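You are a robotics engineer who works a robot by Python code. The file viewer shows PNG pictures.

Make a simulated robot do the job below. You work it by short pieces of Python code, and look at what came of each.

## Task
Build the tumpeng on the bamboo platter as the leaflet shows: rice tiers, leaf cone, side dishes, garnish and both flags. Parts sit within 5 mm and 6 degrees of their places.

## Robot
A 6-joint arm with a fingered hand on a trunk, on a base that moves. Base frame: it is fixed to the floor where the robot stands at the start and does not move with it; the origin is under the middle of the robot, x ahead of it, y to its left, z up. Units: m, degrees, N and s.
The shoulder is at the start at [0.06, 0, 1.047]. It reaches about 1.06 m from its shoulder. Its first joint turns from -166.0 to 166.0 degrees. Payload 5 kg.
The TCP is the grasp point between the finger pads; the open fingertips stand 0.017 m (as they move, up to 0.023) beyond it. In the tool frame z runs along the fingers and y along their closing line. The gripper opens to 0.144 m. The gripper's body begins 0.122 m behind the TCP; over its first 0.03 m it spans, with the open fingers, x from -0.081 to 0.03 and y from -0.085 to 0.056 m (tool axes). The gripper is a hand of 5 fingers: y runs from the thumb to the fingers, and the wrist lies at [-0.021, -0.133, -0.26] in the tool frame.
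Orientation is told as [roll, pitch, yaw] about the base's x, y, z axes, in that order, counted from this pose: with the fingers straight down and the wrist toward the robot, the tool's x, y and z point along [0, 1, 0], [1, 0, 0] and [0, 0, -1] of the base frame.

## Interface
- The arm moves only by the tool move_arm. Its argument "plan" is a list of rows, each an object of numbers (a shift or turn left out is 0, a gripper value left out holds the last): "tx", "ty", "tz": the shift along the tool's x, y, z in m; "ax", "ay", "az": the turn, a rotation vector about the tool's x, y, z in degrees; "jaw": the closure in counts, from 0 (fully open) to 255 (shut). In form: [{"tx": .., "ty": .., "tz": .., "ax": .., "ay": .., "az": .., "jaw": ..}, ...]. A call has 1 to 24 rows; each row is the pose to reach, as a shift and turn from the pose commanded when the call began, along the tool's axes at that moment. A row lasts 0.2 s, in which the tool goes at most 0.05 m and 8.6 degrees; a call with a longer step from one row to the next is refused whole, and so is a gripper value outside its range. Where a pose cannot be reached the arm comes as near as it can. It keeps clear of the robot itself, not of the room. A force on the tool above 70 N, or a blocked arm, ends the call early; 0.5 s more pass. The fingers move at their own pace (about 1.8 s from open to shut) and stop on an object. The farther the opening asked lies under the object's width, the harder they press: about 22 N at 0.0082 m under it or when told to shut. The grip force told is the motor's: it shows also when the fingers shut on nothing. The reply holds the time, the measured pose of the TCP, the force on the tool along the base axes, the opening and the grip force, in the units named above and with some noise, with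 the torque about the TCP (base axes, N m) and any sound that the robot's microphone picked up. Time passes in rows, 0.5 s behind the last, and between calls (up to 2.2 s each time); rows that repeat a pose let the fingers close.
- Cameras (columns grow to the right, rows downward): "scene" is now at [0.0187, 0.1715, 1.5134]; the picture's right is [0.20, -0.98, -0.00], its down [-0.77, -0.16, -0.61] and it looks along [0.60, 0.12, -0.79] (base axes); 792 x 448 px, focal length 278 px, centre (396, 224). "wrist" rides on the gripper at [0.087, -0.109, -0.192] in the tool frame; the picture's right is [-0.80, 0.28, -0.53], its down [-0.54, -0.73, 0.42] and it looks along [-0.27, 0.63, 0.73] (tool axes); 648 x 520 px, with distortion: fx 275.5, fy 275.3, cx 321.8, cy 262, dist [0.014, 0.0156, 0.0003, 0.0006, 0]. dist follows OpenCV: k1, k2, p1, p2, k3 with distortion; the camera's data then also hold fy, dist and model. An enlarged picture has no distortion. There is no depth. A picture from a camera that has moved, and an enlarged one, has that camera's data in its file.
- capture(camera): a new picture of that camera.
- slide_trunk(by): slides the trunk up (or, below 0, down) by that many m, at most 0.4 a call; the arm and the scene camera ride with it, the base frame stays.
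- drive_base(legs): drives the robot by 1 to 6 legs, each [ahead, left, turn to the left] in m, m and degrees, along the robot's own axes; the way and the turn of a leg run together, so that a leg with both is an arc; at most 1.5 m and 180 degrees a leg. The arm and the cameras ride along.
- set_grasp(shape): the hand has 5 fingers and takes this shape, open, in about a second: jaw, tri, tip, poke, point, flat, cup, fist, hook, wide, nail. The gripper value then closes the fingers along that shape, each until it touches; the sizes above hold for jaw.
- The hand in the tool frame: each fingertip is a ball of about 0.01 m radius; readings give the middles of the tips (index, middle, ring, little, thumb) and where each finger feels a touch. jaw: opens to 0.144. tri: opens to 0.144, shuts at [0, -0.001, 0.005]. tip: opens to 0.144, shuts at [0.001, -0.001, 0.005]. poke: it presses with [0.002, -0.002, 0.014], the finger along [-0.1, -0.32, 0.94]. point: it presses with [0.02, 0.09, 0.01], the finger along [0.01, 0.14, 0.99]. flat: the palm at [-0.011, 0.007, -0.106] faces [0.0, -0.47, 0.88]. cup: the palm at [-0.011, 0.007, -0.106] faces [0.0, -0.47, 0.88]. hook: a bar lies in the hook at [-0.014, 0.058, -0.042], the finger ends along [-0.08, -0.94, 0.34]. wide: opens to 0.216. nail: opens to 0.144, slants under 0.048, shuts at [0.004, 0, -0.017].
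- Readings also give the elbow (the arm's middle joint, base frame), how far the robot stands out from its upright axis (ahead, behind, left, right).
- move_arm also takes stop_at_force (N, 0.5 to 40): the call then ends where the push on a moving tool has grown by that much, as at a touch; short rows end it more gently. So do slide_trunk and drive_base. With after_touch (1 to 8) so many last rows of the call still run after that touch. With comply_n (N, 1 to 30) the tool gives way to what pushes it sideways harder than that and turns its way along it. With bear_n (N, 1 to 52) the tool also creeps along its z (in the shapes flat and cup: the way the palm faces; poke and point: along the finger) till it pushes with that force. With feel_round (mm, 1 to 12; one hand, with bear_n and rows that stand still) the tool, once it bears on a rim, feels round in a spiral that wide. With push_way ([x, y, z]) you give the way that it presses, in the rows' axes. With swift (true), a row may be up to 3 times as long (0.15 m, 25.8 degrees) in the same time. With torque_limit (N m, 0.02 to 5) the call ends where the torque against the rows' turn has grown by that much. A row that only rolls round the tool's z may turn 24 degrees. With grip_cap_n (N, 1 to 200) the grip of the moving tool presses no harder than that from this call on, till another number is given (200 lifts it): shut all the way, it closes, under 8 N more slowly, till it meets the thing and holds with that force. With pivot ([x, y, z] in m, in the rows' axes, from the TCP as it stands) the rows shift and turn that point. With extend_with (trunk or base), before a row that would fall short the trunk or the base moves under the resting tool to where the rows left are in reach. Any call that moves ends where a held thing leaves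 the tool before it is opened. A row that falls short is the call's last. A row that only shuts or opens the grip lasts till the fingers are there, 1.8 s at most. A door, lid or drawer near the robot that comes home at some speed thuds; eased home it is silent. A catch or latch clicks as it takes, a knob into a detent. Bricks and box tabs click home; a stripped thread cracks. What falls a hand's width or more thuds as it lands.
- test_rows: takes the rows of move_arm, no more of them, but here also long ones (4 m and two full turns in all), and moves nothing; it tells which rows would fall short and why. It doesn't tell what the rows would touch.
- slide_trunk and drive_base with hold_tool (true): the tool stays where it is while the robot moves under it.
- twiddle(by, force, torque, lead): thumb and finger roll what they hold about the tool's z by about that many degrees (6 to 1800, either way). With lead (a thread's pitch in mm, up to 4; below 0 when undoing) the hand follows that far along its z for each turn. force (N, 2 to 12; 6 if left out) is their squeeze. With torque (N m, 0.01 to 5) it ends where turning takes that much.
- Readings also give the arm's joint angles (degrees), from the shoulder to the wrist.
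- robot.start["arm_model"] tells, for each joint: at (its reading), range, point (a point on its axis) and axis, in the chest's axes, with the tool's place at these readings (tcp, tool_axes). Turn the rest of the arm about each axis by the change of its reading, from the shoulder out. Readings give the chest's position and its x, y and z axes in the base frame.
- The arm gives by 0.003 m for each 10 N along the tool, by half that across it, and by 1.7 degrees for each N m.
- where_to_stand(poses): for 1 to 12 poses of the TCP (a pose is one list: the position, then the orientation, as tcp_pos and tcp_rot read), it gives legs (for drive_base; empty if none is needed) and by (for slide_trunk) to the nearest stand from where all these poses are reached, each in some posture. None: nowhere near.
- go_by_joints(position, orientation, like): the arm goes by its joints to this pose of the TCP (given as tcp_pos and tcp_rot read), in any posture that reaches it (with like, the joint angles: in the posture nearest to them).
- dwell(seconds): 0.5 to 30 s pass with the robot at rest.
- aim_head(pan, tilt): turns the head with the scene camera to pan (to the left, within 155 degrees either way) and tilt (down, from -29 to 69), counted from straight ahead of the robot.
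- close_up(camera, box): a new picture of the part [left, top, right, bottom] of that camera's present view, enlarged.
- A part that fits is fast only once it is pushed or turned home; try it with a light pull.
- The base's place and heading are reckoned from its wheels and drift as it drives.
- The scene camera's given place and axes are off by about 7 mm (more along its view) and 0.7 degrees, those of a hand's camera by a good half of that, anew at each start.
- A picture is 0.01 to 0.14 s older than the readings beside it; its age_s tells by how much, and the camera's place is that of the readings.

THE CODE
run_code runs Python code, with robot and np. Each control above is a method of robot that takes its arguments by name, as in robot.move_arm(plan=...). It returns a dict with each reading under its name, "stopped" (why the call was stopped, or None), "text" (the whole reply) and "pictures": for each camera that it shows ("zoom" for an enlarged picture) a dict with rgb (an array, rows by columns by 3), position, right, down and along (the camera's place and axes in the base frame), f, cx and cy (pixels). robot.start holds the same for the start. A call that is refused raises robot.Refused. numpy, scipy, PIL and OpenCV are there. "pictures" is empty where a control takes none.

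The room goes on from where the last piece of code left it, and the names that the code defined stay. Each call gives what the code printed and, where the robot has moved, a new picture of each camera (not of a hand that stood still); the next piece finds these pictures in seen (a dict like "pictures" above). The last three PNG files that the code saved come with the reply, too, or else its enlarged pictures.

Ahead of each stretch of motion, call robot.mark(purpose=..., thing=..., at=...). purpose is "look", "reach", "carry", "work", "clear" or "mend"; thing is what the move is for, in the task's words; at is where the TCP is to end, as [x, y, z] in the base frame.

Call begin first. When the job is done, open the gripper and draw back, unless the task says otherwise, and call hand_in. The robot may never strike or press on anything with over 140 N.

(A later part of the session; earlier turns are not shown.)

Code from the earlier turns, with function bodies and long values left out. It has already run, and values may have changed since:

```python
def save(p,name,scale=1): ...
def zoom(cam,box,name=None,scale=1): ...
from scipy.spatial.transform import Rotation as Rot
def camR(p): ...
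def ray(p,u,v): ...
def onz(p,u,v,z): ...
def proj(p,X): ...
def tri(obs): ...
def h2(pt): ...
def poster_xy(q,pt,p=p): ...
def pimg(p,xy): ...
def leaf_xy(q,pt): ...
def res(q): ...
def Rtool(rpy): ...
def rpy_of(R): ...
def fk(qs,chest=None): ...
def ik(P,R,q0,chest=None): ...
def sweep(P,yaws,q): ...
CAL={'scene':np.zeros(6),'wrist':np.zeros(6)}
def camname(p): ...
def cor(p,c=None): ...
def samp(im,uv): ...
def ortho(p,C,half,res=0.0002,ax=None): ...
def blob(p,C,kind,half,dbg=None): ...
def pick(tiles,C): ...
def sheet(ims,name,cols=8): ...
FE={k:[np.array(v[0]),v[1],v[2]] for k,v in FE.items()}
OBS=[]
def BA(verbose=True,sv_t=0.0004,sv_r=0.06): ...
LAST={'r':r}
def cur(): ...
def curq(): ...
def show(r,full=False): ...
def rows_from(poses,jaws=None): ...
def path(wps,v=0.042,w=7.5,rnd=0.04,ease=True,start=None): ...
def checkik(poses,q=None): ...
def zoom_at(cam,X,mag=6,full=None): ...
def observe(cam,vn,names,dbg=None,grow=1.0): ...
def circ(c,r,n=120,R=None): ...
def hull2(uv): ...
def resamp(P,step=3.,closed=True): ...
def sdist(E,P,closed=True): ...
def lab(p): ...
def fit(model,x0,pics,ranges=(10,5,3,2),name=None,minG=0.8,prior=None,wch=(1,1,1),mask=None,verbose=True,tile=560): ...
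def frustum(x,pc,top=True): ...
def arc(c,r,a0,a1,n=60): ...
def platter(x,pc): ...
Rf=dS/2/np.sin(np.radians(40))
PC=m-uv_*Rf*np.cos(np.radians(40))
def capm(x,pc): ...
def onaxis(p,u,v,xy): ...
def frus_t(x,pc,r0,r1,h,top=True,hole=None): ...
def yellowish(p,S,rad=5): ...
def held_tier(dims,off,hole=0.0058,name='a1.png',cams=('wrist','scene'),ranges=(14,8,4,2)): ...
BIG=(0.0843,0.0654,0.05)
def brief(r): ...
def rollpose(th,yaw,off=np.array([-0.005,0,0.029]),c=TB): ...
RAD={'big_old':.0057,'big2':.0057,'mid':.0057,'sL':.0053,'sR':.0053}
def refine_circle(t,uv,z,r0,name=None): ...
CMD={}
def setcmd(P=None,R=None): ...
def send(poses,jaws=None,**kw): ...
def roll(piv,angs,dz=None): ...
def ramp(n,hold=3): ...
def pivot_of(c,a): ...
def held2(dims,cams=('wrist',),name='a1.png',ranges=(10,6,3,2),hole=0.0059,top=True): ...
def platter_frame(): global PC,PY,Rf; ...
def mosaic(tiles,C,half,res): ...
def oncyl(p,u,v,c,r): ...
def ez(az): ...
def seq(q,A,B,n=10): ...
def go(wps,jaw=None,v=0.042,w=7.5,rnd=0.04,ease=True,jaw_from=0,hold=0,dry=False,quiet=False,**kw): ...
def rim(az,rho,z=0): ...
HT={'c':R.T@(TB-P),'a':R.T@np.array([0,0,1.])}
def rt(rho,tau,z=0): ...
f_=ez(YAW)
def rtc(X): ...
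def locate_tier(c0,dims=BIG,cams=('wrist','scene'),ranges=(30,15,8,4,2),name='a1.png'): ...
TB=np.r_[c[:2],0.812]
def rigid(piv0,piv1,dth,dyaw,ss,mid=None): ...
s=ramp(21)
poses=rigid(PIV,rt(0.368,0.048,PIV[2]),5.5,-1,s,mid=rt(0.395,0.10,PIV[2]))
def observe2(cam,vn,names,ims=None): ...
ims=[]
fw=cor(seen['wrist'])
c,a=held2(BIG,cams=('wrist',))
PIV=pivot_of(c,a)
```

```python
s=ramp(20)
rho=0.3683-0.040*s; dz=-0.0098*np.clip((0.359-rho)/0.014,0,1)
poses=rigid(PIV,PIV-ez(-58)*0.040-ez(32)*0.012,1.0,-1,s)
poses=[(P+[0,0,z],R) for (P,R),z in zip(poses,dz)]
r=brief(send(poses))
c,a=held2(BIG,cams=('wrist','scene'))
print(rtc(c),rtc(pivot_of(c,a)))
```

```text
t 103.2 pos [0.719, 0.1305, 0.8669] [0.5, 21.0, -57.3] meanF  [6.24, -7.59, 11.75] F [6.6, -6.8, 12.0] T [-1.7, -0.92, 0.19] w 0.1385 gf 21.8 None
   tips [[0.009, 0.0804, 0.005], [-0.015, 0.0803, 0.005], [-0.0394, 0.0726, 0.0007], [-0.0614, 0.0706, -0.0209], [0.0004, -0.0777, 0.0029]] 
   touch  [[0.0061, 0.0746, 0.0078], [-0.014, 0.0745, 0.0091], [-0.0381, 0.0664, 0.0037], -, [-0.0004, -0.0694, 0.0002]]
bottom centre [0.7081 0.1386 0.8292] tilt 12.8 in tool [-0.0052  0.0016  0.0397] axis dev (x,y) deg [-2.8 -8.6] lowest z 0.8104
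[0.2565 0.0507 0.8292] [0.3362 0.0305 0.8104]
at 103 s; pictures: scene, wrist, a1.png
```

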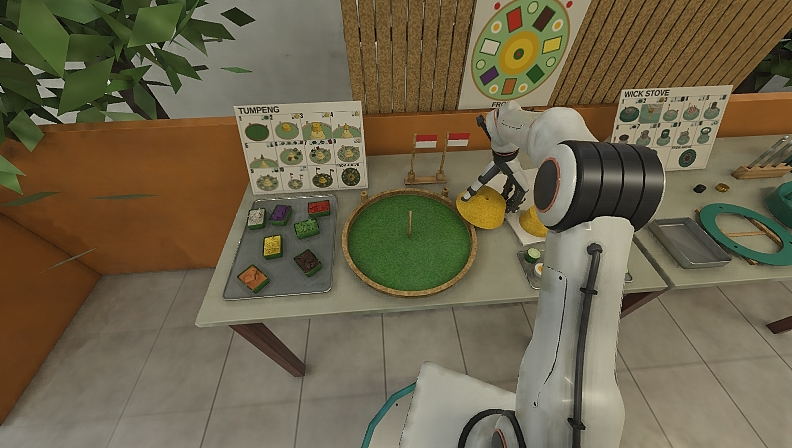

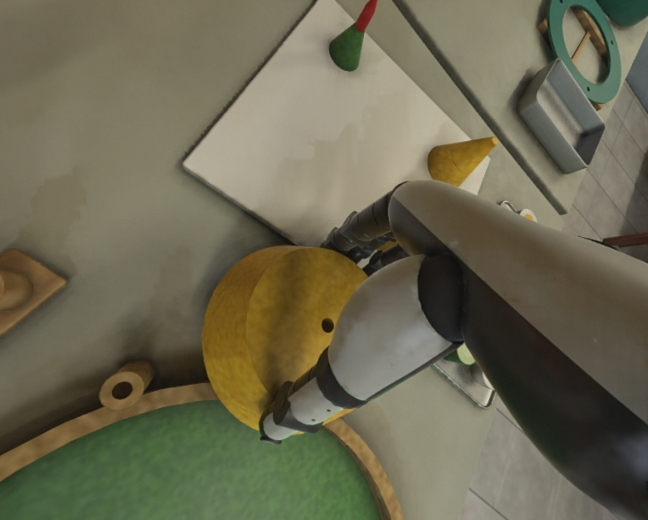

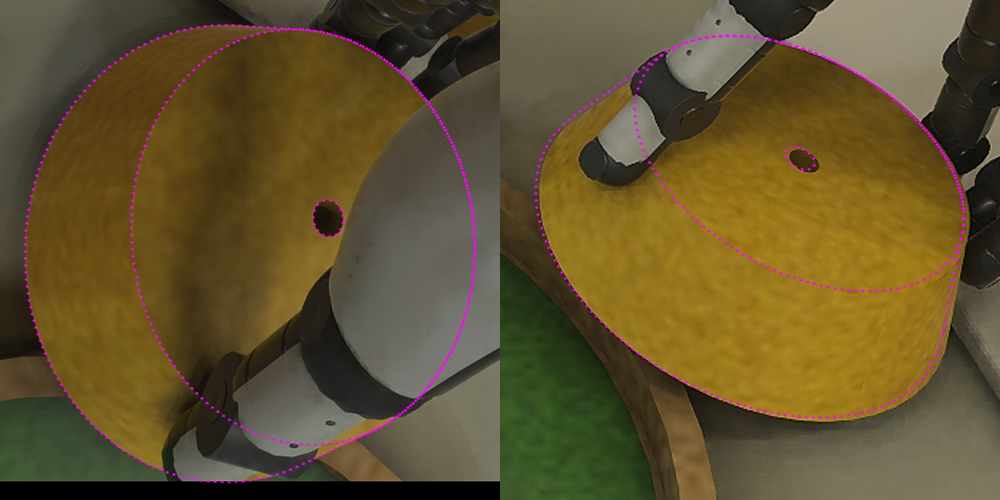

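```python
fw=cor(seen['wrist'])
print([rtc(onz(fw,u,v,0.8105)) for u,v in ((184,166),(294,243))])
pz=zoom('wrist',[160,0,520,289],'a1.png',2)
ps=zoom('scene',[440,160,620,262],'a2.png',2)
print('b1 was',rtc(np.array([0.9049,0.1476,0.81])))
```

```text
[array([0.3335, 0.2194, 0.8105]), array([0.3324, 0.095 , 0.8105])]
b1 was [0.3532 0.2224 0.81  ]
at 103 s; pictures: a1.png, a2.png
```

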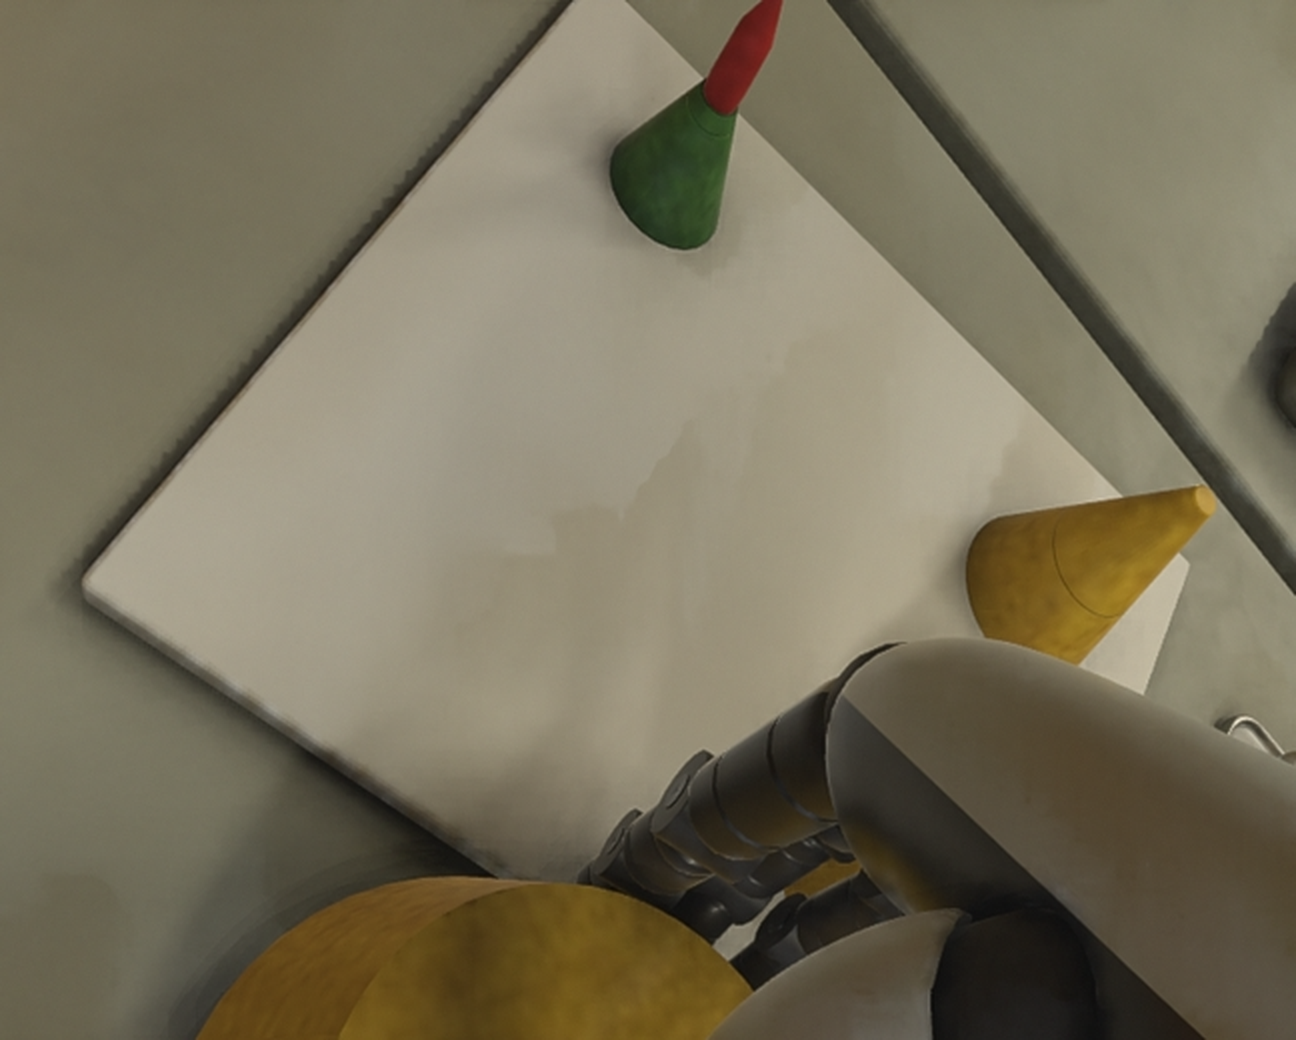

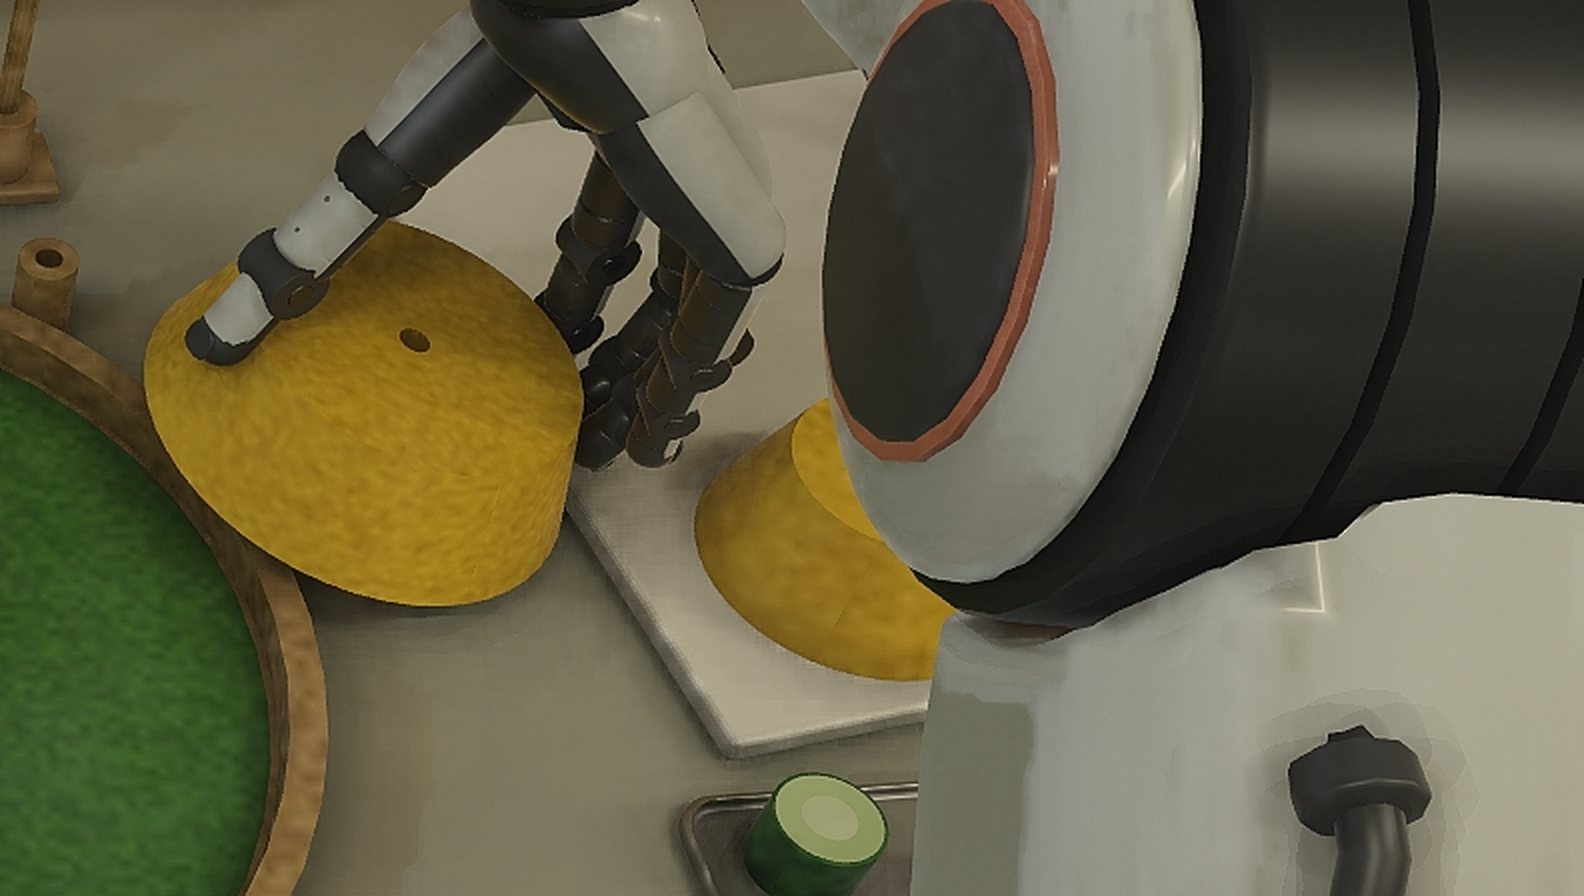

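```python
PIV=pivot_of(c,a)
robot.mark(purpose='mend',thing='rice board and big rice tier',at=(cur()[0]+ez(-58)*0.026).round(3).tolist())
s=ramp(14,2)
r=brief(send(rigid(PIV,PIV+ez(-58)*0.034+ez(32)*0.007,0,0,s)))
fw=robot.capture(camera='wrist')['pictures']['wrist']
c,a=held2(BIG,cams=('wrist',)); print(rtc(pivot_of(c,a)))
pz=zoom('wrist',[120,60,400,285],'a1.png',1.5)
```

```text
t 106.4 pos [0.7364, 0.1113, 0.8667] [0.4, 22.5, -57.9] meanF  [-3.61, 3.93, 15.0] F [-3.8, 4.3, 14.0] T [-1.07, -0.6, -0.09] w 0.1354 gf 22.1 None
   tips [[0.0076, 0.0765, 0.0062], [-0.016, 0.0747, 0.0046], [-0.0395, 0.0699, 0.0011], [-0.0614, 0.0706, -0.0209], [0.0012, -0.0838, 0.0017]] 
   touch  [[0.0057, 0.0697, 0.0099], [-0.0151, 0.0689, 0.0087], [-0.0374, 0.0624, 0.0051], -, [0.0003, -0.0733, -0.002]]
bottom centre [0.7247 0.1236 0.8314] tilt 14.1 in tool [-0.0037 -0.0019  0.0389] axis dev (x,y) deg [-1.9 -8.6] lowest z 0.8109
[0.3587 0.0434 0.8109]
at 106 s; pictures: scene, wrist, a1.png
```

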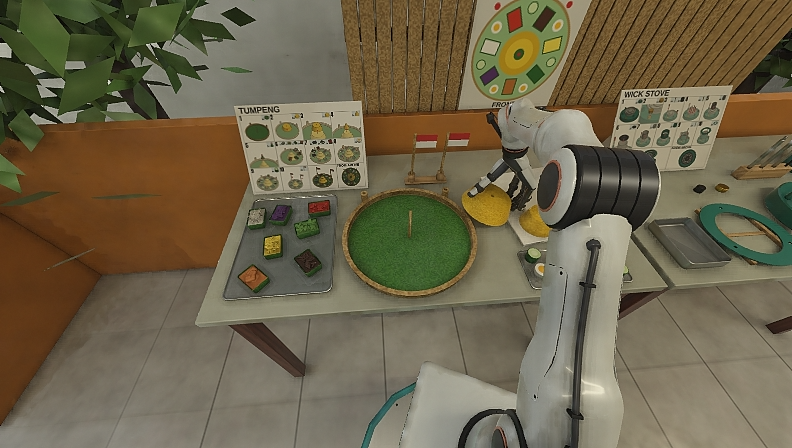

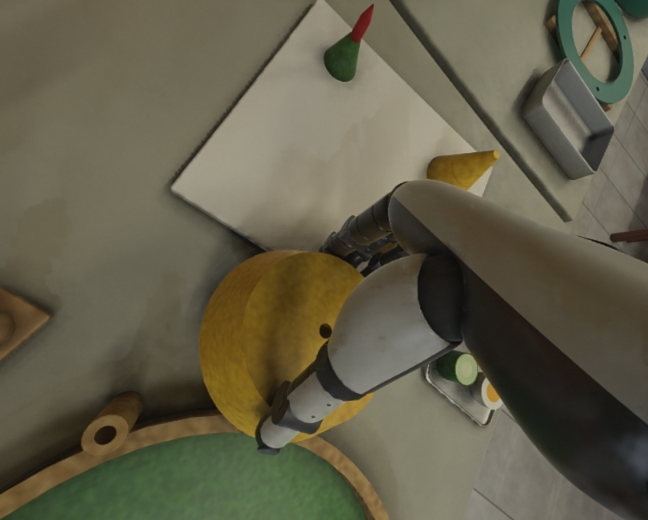

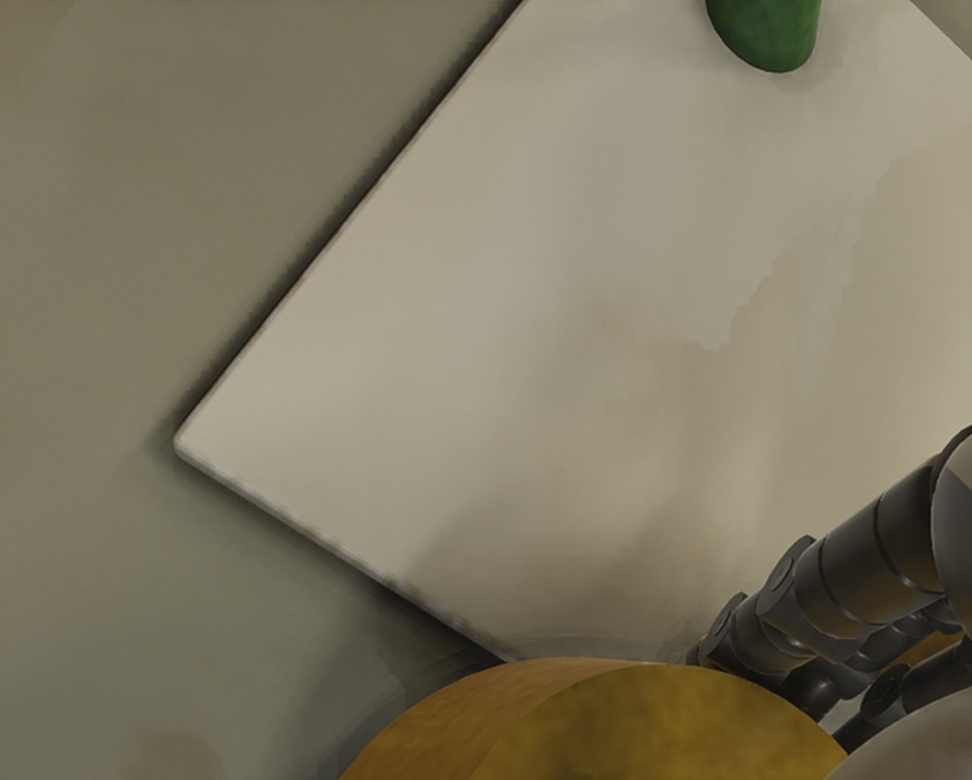

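```python
print([rtc(onz(cor(pz),u/1.5,v/1.5,0.811)) for u,v in ((176,441),(520,657))])
print(CMD['P']-cur()[0], rpy_of(CMD['R']))
```

```text
[array([0.3364, 0.2212, 0.811 ]), array([0.338 , 0.1177, 0.811 ])]
[ 0.0001 -0.0016 -0.0071] [  0.   24.5 -58. ]
at 106 s; pictures: none, as the robot has not moved
```

```python
PIV=pivot_of(c,a)
robot.mark(purpose='carry',thing='big rice tier',at=rim(-68,0.2,0.865).round(3).tolist())
s=np.r_[0,0.0,np.linspace(0.03,1,18),1,1,1]
d=0.038*s
dz=np.r_[0.005,np.full(22,0.0095)]-0.0085*np.clip((d-0.024)/0.008,0,1)
poses=rigid(PIV,PIV-ez(-58)*0.038-ez(32)*0.010,0,-1,s)
poses=[(P+[0,0,z],R) for (P,R),z in zip(poses,dz)]
r=brief(send(poses))
c,a=held2(BIG,cams=('wrist','scene'),ranges=(20,10,5,2))
print(rtc(c),rtc(pivot_of(c,a)))
```

```text
t 111.2 pos [0.7107, 0.1348, 0.8644] [0.3, 24.9, -58.9] meanF  [5.79, -6.43, 8.16] F [6.5, -5.7, 7.5] T [0.28, 0.21, 0.04] w 0.1275 gf 5.2 None
   tips [[0.0091, 0.0735, 0.006], [-0.0154, 0.072, 0.0045], [-0.0394, 0.0682, -0.0004], [-0.0614, 0.0687, -0.0208], [0.0015, -0.0682, 0.0063]] 
   touch  [[0.0062, 0.0656, 0.0096], [-0.0144, 0.0654, 0.0092], -, -, [0.0009, -0.0668, 0.0153]]
bottom centre [0.6944 0.1502 0.8182] tilt 13.1 in tool [-0.0063 -0.0001  0.051 ] axis dev (x,y) deg [  3.6 -12.2] lowest z 0.7991
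[0.2395 0.0453 0.8182] [0.3192 0.0651 0.7991]
at 111 s; pictures: scene, wrist, a1.png
```

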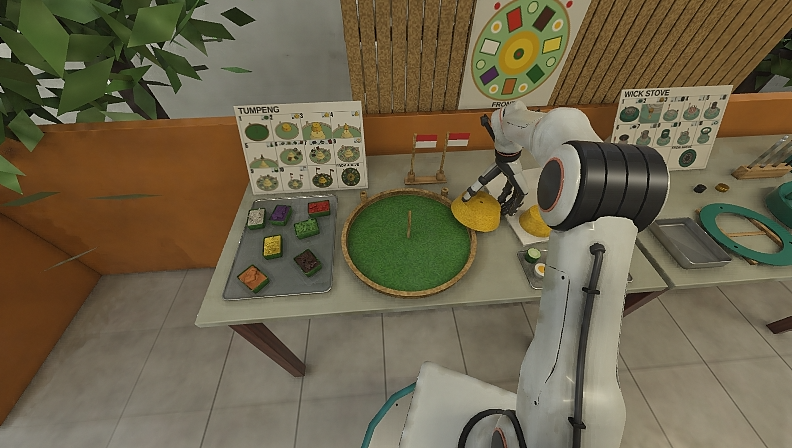

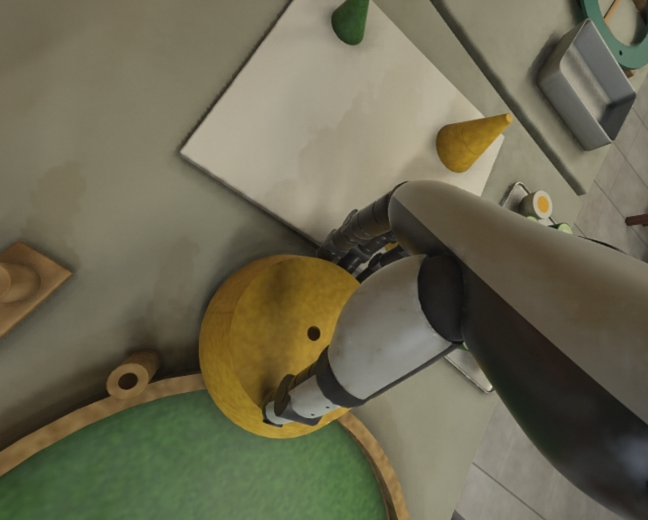

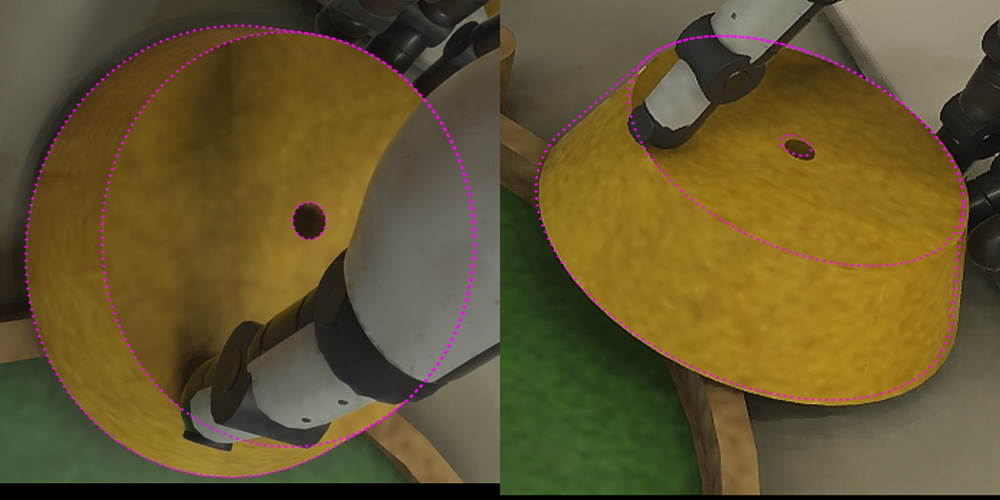

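```python
P,R=cur()
Pn=P+[0,0,0.001]
r=brief(send([(CMD['P']*0.5+Pn*0.5,CMD['R']),(Pn,CMD['R']),(Pn,CMD['R'])],[None,52,52]))
c,a=held2(BIG,cams=('wrist','scene'))
print(rtc(c),rtc(pivot_of(c,a)))
def sockets(cams=('scene',),ims=None):
    out={}
    for k in ('sL','sR'):
        C=SK[k]
        for cam in cams:
            t=zoom_at(cam,C,6 if cam=='scene' else 4)
            if t is None: continue
            o=blob(t,C,'dark',0.02,ims)
            if o is None: continue
            uv,_=refine_circle(t,o[0],C[2],.0053); out[(k,cam)]=onz(cor(t),*uv,C[2])
    return out
SK={k:FE[k][0].copy() for k in ('sL','sR')}
o=sockets(('scene','wrist'))
for k,v in o.items(): print(k,v,((v-SK[k[0]])*1000).round(1))
```

```text
t 112.3 pos [0.7103, 0.1368, 0.8637] [0.1, 24.6, -59.0] meanF None F [-0.3, -0.1, -0.4] T [-0.02, 0.01, 0.0] w 0.1715 gf 0.1 None
   tips [[0.0089, 0.0941, -0.0043], [-0.016, 0.0958, -0.0035], [-0.0384, 0.096, -0.0072], [-0.0594, 0.0914, -0.0335], [-0.0008, -0.096, -0.0049]] 
   touch None
bottom centre [0.6941 0.1486 0.8172] tilt 12.7 in tool [-0.008   0.0026  0.0499] axis dev (x,y) deg [  3.3 -12.2] lowest z 0.7986
[0.2407 0.0441 0.8172] [0.3206 0.0634 0.7986]
('sL', 'scene') [0.6265 0.5279 0.8481] [-1.2  0.9  0. ]
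('sR', 'scene') [0.7396 0.2676 0.8481] [-1.2  1.1  0. ]
('sR', 'wrist') [0.7394 0.2676 0.8481] [-1.5  1.1  0. ]
at 112 s; pictures: scene, wrist, a1.png
```

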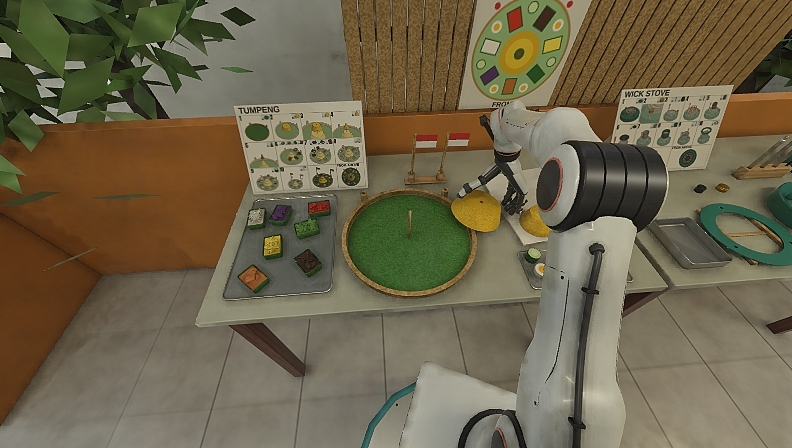

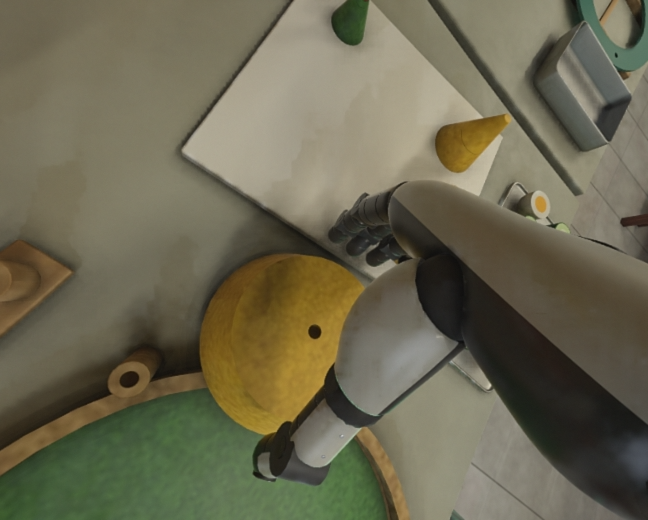

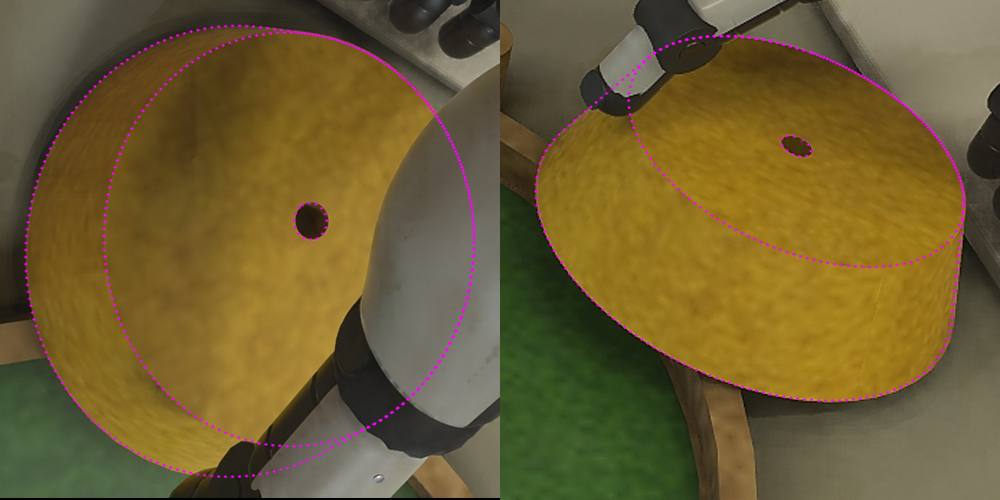

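```python
def upd_platter(o=None,cams=('scene',)):
    global PC,PY
    o=o or sockets(cams)
    for k in ('sL','sR'):
        v=[x for (kk,cam),x in o.items() if kk==k]
        if v: SK[k]=np.mean(v,0)
    sL,sR=SK['sL'],SK['sR']; dS=np.linalg.norm(sL-sR); m=(sL+sR)/2; wv=(sL-sR)/dS; u=np.array([wv[1],-wv[0],0])
    PC=m-u*Rf*np.cos(np.radians(40)); PY=np.degrees(np.arctan2(u[1],u[0])); print('platter',PC,round(PY,2),'Rf now',round(dS/2/np.sin(np.radians(40)),4),list(o))
upd_platter(o)
Q=Rot.align_vectors([a],[[0,0,1]])[0].as_matrix(); YAW=-54
Rg=Q@Rtool([0,7,YAW]); G=c+a*0.0365+Q@(ez(YAW+90)*0.004+ez(YAW)*0.003)
print(G,rpy_of(Rg),[ (G+Rg@np.array(t)).round(3) for t in LAST['r']['fingertips']])
go([(G,rpy_of(Rg))],v=0.006,w=2,jaw=58)
r=brief(send([(G,Rg)]*6,[255]*6))
c,a=held2(BIG,cams=('wrist',)) if False else (c,a)
P,R=cur(); HT['c']=R.T@(c-P); HT['a']=R.T@a
c,a=held2(BIG,cams=('wrist',))
PIV=pivot_of(c,a)
s=ramp(18)
r=brief(send(rigid(PIV,PIV+[0,0,0.001],12,0,s)))
c,a=held2(BIG,cams=('wrist','scene'))
print(rtc(c),rtc(pivot_of(c,a)))
```

```text
platter [0.5278 0.3304 0.8481] 23.46 Rf now 0.2207 [('sL', 'scene'), ('sR', 'scene'), ('sR', 'wrist')]
[0.7047 0.1429 0.852 ] [ -2.2214  19.5517 -54.5133] [array([0.764, 0.075, 0.824]), array([0.745, 0.059, 0.824]), array([0.728, 0.045, 0.828]), array([0.714, 0.029, 0.855]), array([0.653, 0.215, 0.889])]
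t 113.8 pos [0.7049, 0.1437, 0.8518] rot [-2.1, 19.2, -54.3] F [-0.8, -0.4, 2.4] T [-0.23, -0.11, -0.07] w 0.1668 gf 0.1 q [-15.4, 38.6, 0.0, 78.8, -39.4, 69.8, 59.4] stop None
   > touch: [-, [-0.0103, 0.0985, 0.0104], -, -, -]
   > joints allow a turn about the tool's z of: [50.0, -160.0]
t 116.1 pos [0.7065, 0.1438, 0.8527] [-1.9, 19.6, -54.3] meanF  [0.77, -1.12, 2.57] F [0.2, 0.2, 5.0] T [-0.14, -0.05, -0.05] w 0.1365 gf 21.9 None
   tips [[0.0087, 0.0765, 0.0055], [-0.0164, 0.0789, 0.0059], [-0.0386, 0.0761, -0.0001], [-0.0615, 0.0729, -0.0235], [-0.0003, -0.0814, 0.0027]] 
   touch  [[0.0072, 0.0703, 0.0081], [-0.0136, 0.0722, 0.0091], -, -, [-0.0024, -0.0721, -0.001]]
bottom centre [0.6935 0.1506 0.818 ] tilt 13.1 in tool [-0.0053 -0.0007  0.0373] axis dev (x,y) deg [ 0.6 -6.7] lowest z 0.7988
t 120.3 pos [0.7116, 0.1342, 0.8649] [-2.4, 30.7, -54.4] meanF  [-0.29, 1.29, 1.94] F [-0.8, 1.3, 1.4] T [-0.45, -0.33, -0.01] w 0.1364 gf 22.0 None
   tips [[0.0087, 0.0765, 0.0055], [-0.0162, 0.0787, 0.0048], [-0.0386, 0.0761, -0.0001], [-0.0615, 0.0729, -0.0235], [-0.0003, -0.0814, 0.0027]] 
   touch  [[0.0061, 0.0708, 0.0087], [-0.0148, 0.0723, 0.0091], -, -, [-0.0012, -0.0729, 0.0008]]
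bottom centre [0.696  0.1455 0.833 ] tilt 23.7 in tool [-0.0046  0.0005  0.037 ] axis dev (x,y) deg [ 0.1 -7.1] lowest z 0.7991
[0.2459 0.0447 0.833 ] [0.3219 0.0579 0.7991]
at 120 s; pictures: scene, wrist, a1.png
```

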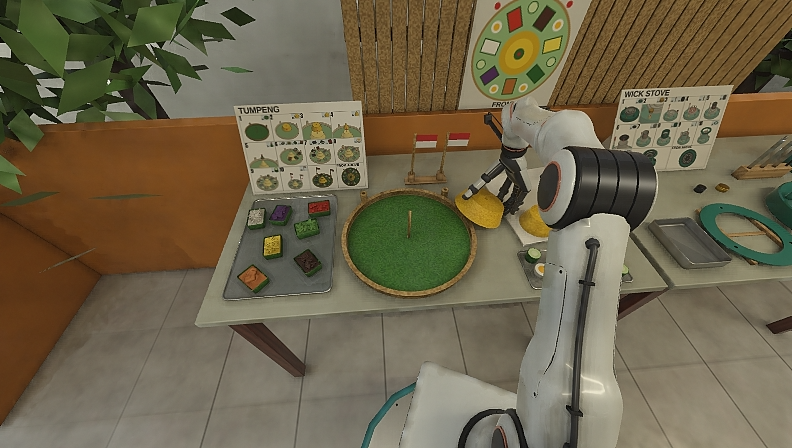

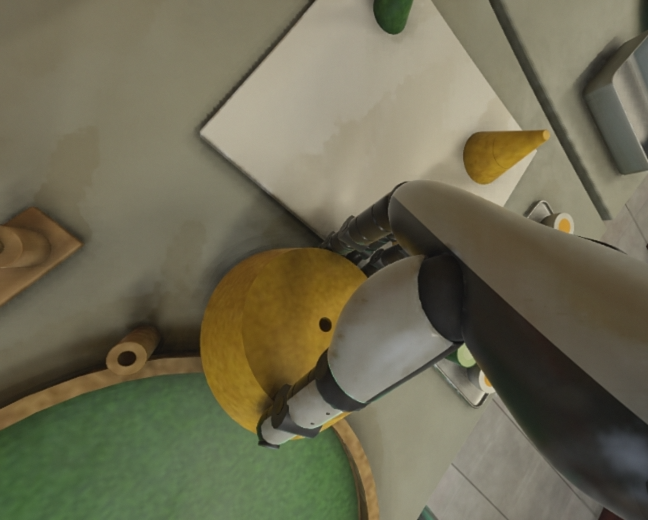

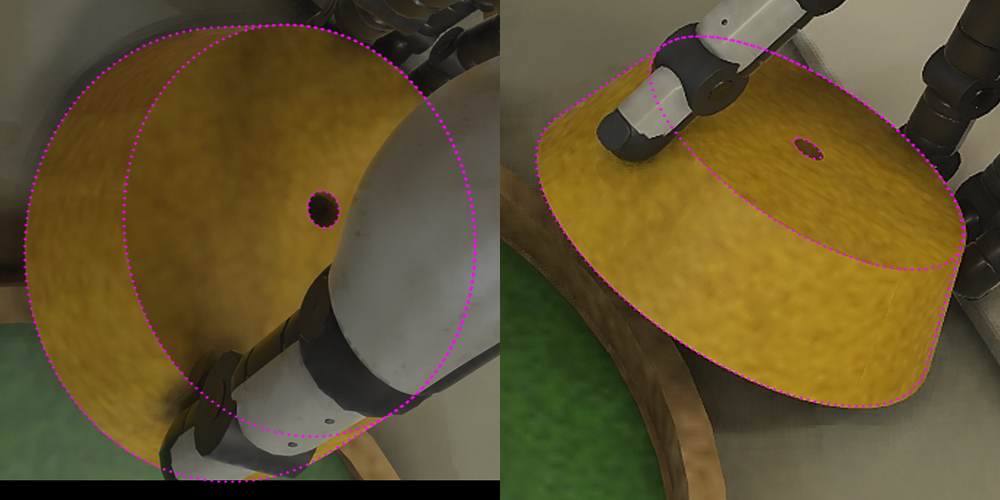

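```python
AZ=-98
q=curq()
W=[[*rim(-50,.26,.865),0,30,-54],[*rim(AZ,.21,.865),0,30,AZ],[*rim(AZ,.2,.865),0,7,AZ],[*rim(AZ,.24,.93),0,20,AZ],[*rim(AZ,.32,.9),0,50,AZ],[*rim(AZ,.32,.85),0,55,AZ],[*rim(AZ,.24,.85),0,65,AZ],[*rim(AZ,.22,.90),0,85,AZ],[*rim(AZ,.15,.98),0,92,AZ],[*rim(AZ,.03,.98),0,92,AZ],[*rim(AZ,.03,.88),0,92,AZ]]
for A,B in zip(W[:-1],W[1:]):
    q,o=seq(q,A,B); print(np.round(B,3),o[-1],'maxerr',max(a_[1] for a_ in o))
def polar(X): d=X-PC; return np.array([np.degrees(np.arctan2(d[1],d[0])),np.hypot(*d[:2]),X[2]])
def around(piv,daz,drho,dz,ss,dyaw=0):
    az0,r0,z0=polar(piv); out=[]
    for k in ss:
        Q=Rot.from_rotvec([0,0,np.radians((daz+dyaw)*k)]).as_matrix()
        out.append((rim(az0+daz*k,r0+drho*min(1,k*1.8),z0+dz*min(1,k*4))+Q@(CMD['P']-piv),Q@CMD['R']))
    return out
PIV=pivot_of(c,a); print(polar(PIV),polar(c),rpy_of(CMD['R']))
s=ramp(22,2)
poses=around(PIV,-24,-0.032,0.002,s,dyaw=2)
print(checkik(poses))
r=brief(send(poses))
c,a=held2(BIG,cams=('wrist','scene'))
print(polar(c),polar(pivot_of(c,a)))
```

```text
[  0.499   0.122   0.865   0.     30.    -98.   ] (array([-15.,   8., 121., -25.,  62., 101.]), np.float64(0.0)) maxerr 0.0
[  0.5     0.132   0.865   0.      7.    -98.   ] (array([-28.,  19., 111., -50.,  85., 114.]), np.float64(0.0)) maxerr 0.0
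[  0.494   0.093   0.93    0.     20.    -98.   ] (array([-17.,   4., 116., -39.,  80., 100.]), np.float64(0.0)) maxerr 0.0
[  0.483   0.013   0.9     0.     50.    -98.   ] (array([ 14.,   3., 126.,  -1.,  63.,  57.]), np.float64(0.0)) maxerr 0.0
[  0.483   0.013   0.85    0.     55.    -98.   ] (array([ 17.,  10., 128.,  10.,  56.,  48.]), np.float64(0.0)) maxerr 0.0
[  0.494   0.093   0.85    0.     65.    -98.   ] (array([ 12.,  13., 130.,  25.,  55.,  41.]), np.float64(0.0)) maxerr 0.0
[  0.497   0.113   0.9     0.     85.    -98.   ] (array([ 19.,  17., 129.,  36.,  73.,  19.]), np.float64(0.0)) maxerr 0.0
[  0.507   0.182   0.98    0.     92.    -98.   ] (array([ 11.,  10., 129.,  41.,  78.,  24.]), np.float64(0.0)) maxerr 0.0
[  0.524   0.301   0.98    0.     92.    -98.   ] (array([ -6.,  11., 127.,  56.,  66.,  33.]), np.float64(0.0)) maxerr 0.0
[  0.524   0.301   0.88    0.     92.    -98.   ] (array([ -6.,  25., 128.,  66.,  62.,  17.]), np.float64(0.0)) maxerr 0.0
[-47.8016   0.3271   0.7991] [-47.7062   0.2499   0.833 ] [ -2.4029  31.5506 -54.592 ]
(np.float64(0.0), np.float64(1.9), np.float64(68.4), array([ -8.,  24.,  99., -25.,  68.,  68.]))
t 125.2 pos [0.6036, 0.1061, 0.8671] [-1.9, 30.9, -76.2] meanF  [1.8, 0.76, -0.22] F [2.1, 0.3, -1.0] T [-0.48, -0.31, 0.15] w 0.136 gf 22.3 None
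   tips [[0.0091, 0.0775, 0.0053], [-0.0152, 0.0791, 0.0063], [-0.0386, 0.0761, -0.0001], [-0.0615, 0.0729, -0.0235], [-0.0001, -0.0797, 0.0034]] 
   touch  [[0.0083, 0.0719, 0.0091], [-0.0133, 0.0724, 0.01], -, -, [-0.0015, -0.0717, 0.0035]]
bottom centre [0.5972 0.1234 0.8342] tilt 24.1 in tool [-0.0008  0.0012  0.0377] axis dev (x,y) deg [-5.6 -7. ] lowest z 0.7997
[-71.4615   0.2183   0.8342] [-75.039    0.2936   0.7997]
at 125 s; pictures: scene, wrist, a1.png
```

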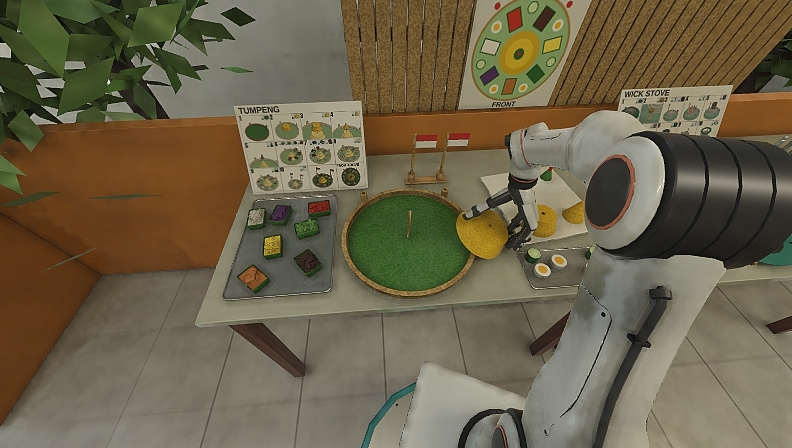

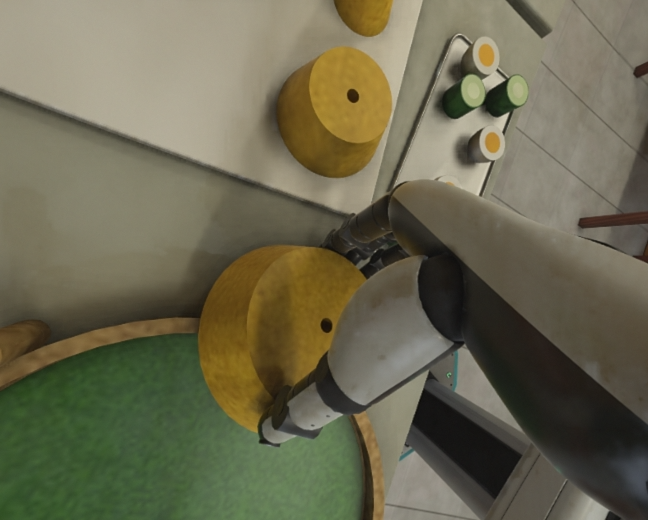

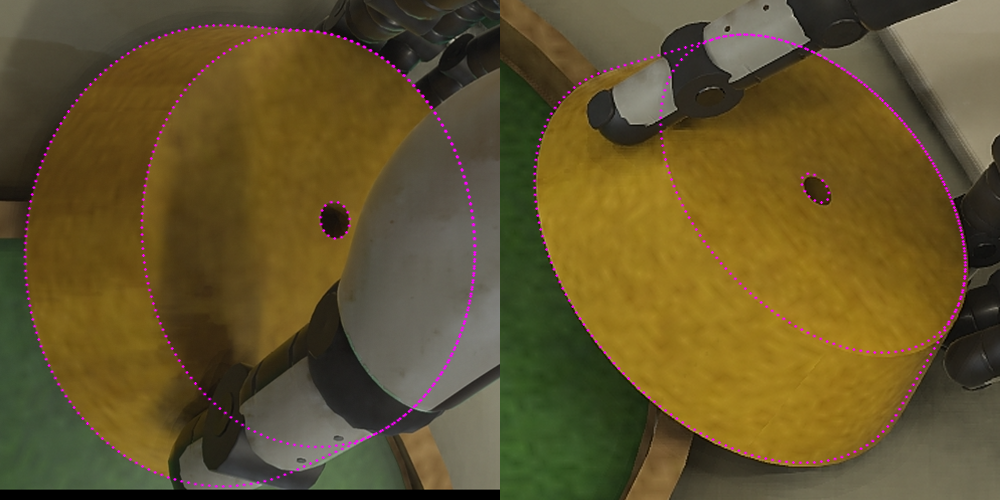

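```python
ims=[];observe2('wrist','w6',['egg3','egg4','cuc2','cuc3'],ims)
PIV=pivot_of(c,a)
s=ramp(22,2)
az0,r0,z0=polar(PIV)
poses=[]
for k in s:
    Q=Rot.from_rotvec([0,0,np.radians((-19+13)*k)]).as_matrix()
    poses.append((rim(az0-19*k,r0+(0.277-r0)*k**1.5,z0)+Q@(CMD['P']-PIV),Q@CMD['R']))
print(checkik(poses))
r=brief(send(poses))
c,a=held2(BIG,cams=('wrist','scene'))
pv=pivot_of(c,a); print(polar(c),polar(pv),np.degrees(np.arctan2(*(pv-c)[1::-1])))
upd_platter()
```

```text
w6 ['egg3', 'egg4', 'cuc2', 'cuc3']
(np.float64(0.0), np.float64(1.0), np.float64(63.2), array([-11.,  11., 117., -24.,  63.,  79.]))
t 130.1 pos [0.5159, 0.1116, 0.8668] [-1.6, 30.5, -81.7] meanF  [2.79, -0.57, 1.1] F [2.8, -1.7, 1.4] T [-0.7, -0.3, 0.17] w 0.1362 gf 22.1 None
   tips [[0.0091, 0.077, 0.006], [-0.0146, 0.0785, 0.0065], [-0.0386, 0.0761, -0.0001], [-0.0615, 0.0729, -0.0235], [-0.0001, -0.0799, 0.0041]] 
   touch  [[0.0081, 0.0706, 0.0087], [-0.0128, 0.0707, 0.0098], -, -, [-0.0015, -0.0703, 0.0017]]
bottom centre [0.512  0.132  0.8326] tilt 23.9 in tool [ 0.0002 -0.0005  0.04  ] axis dev (x,y) deg [-7.9 -7.4] lowest z 0.7984
[-94.5621   0.199    0.8326] [-95.3966   0.276    0.7984] -97.55234883325635
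platter [0.5278 0.3304 0.8481] 23.47 Rf now 0.2208 [('sL', 'scene'), ('sR', 'scene')]
at 130 s; pictures: scene, wrist, a1.png
```

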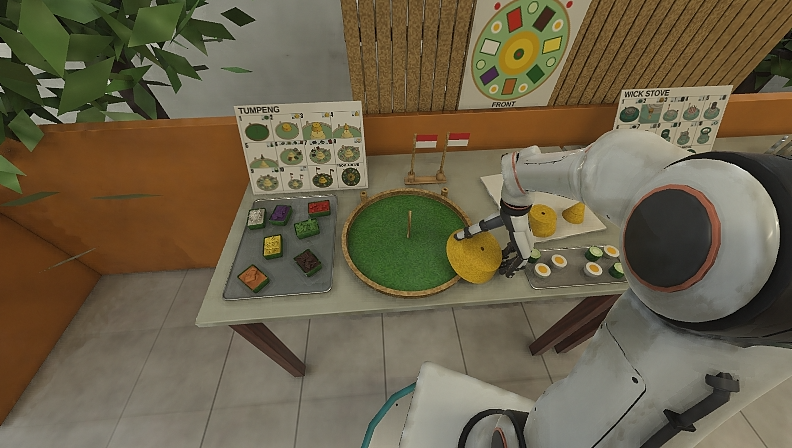

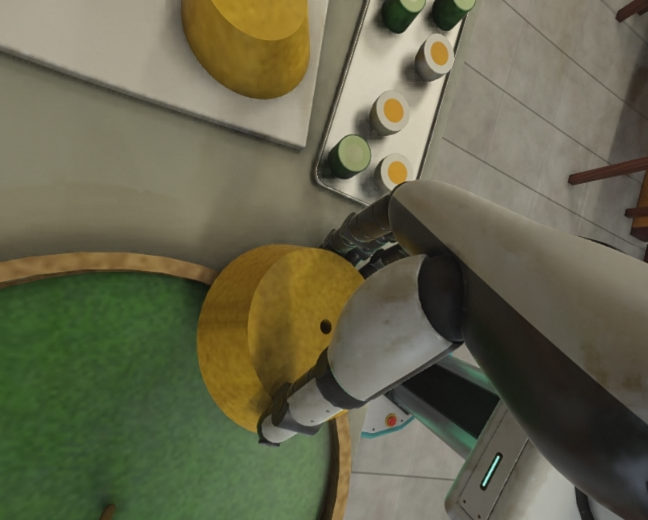

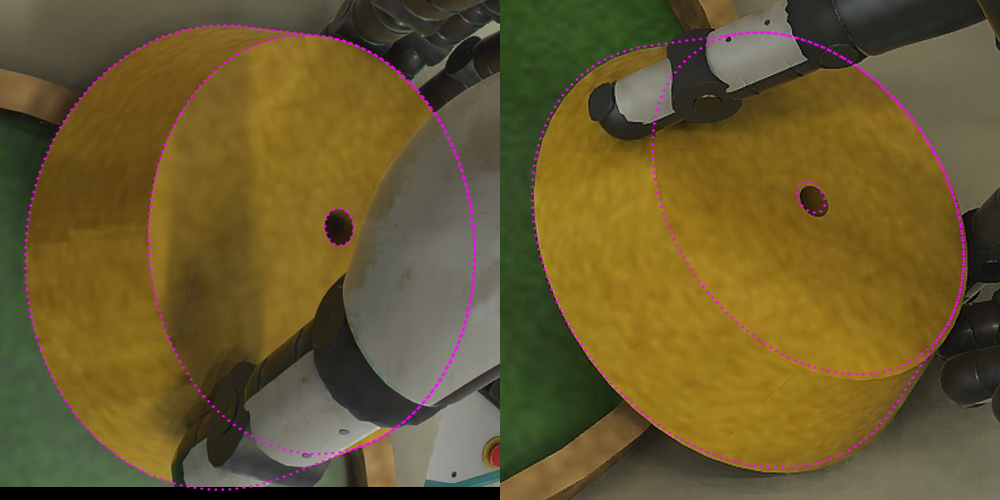

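```python
ims=[];observe2('wrist','w7',['cuc1','egg2','egg3'],ims)
axis=np.cross(a,[0,0,1.]); ang=np.arcsin(np.linalg.norm(axis)); axis/=np.linalg.norm(axis)
pv=rim(-95,0.2094,0.828)
s=ramp(20,3); poses=[]
for k in s:
    Q=Rot.from_rotvec(axis*(ang-np.radians(0.5))*k).as_matrix()
    poses.append((pv+Q@(CMD['P']-pv)+[0,0,-0.0035*min(1,k*7)],Q@CMD['R']))
print(checkik(poses))
r=brief(send(poses))
c,a=held2(BIG,cams=('wrist','scene'))
print(polar(c))
```

```text
w7 ['cuc1', 'egg2', 'egg3']
(np.float64(0.0), np.float64(1.7), np.float64(63.6), array([-25.,  21., 106., -50.,  85.,  94.]))
t 134.8 pos [0.5153, 0.1282, 0.8654] [-8.2, 8.6, -84.9] meanF  [-1.33, -1.63, 7.67] F [-1.6, -1.9, 8.1] T [-0.1, -0.04, -0.01] w 0.1371 gf 21.5 None
   tips [[0.0086, 0.0769, 0.0054], [-0.016, 0.0785, 0.0072], [-0.0386, 0.0761, -0.0001], [-0.0615, 0.0729, -0.0235], [-0.0013, -0.0797, 0.0045]] 
   touch  [[0.0067, 0.0707, 0.0089], [-0.0138, 0.071, 0.0098], -, -, [-0.0028, -0.0717, 0.0025]]
bottom centre [0.5088 0.134  0.8271] tilt 1.9 in tool [-0.0003 -0.0005  0.0392] axis dev (x,y) deg [-8.3 -6.7] lowest z 0.8244
[-95.5141   0.1973   0.8271]
at 135 s; pictures: scene, wrist, a1.png
```

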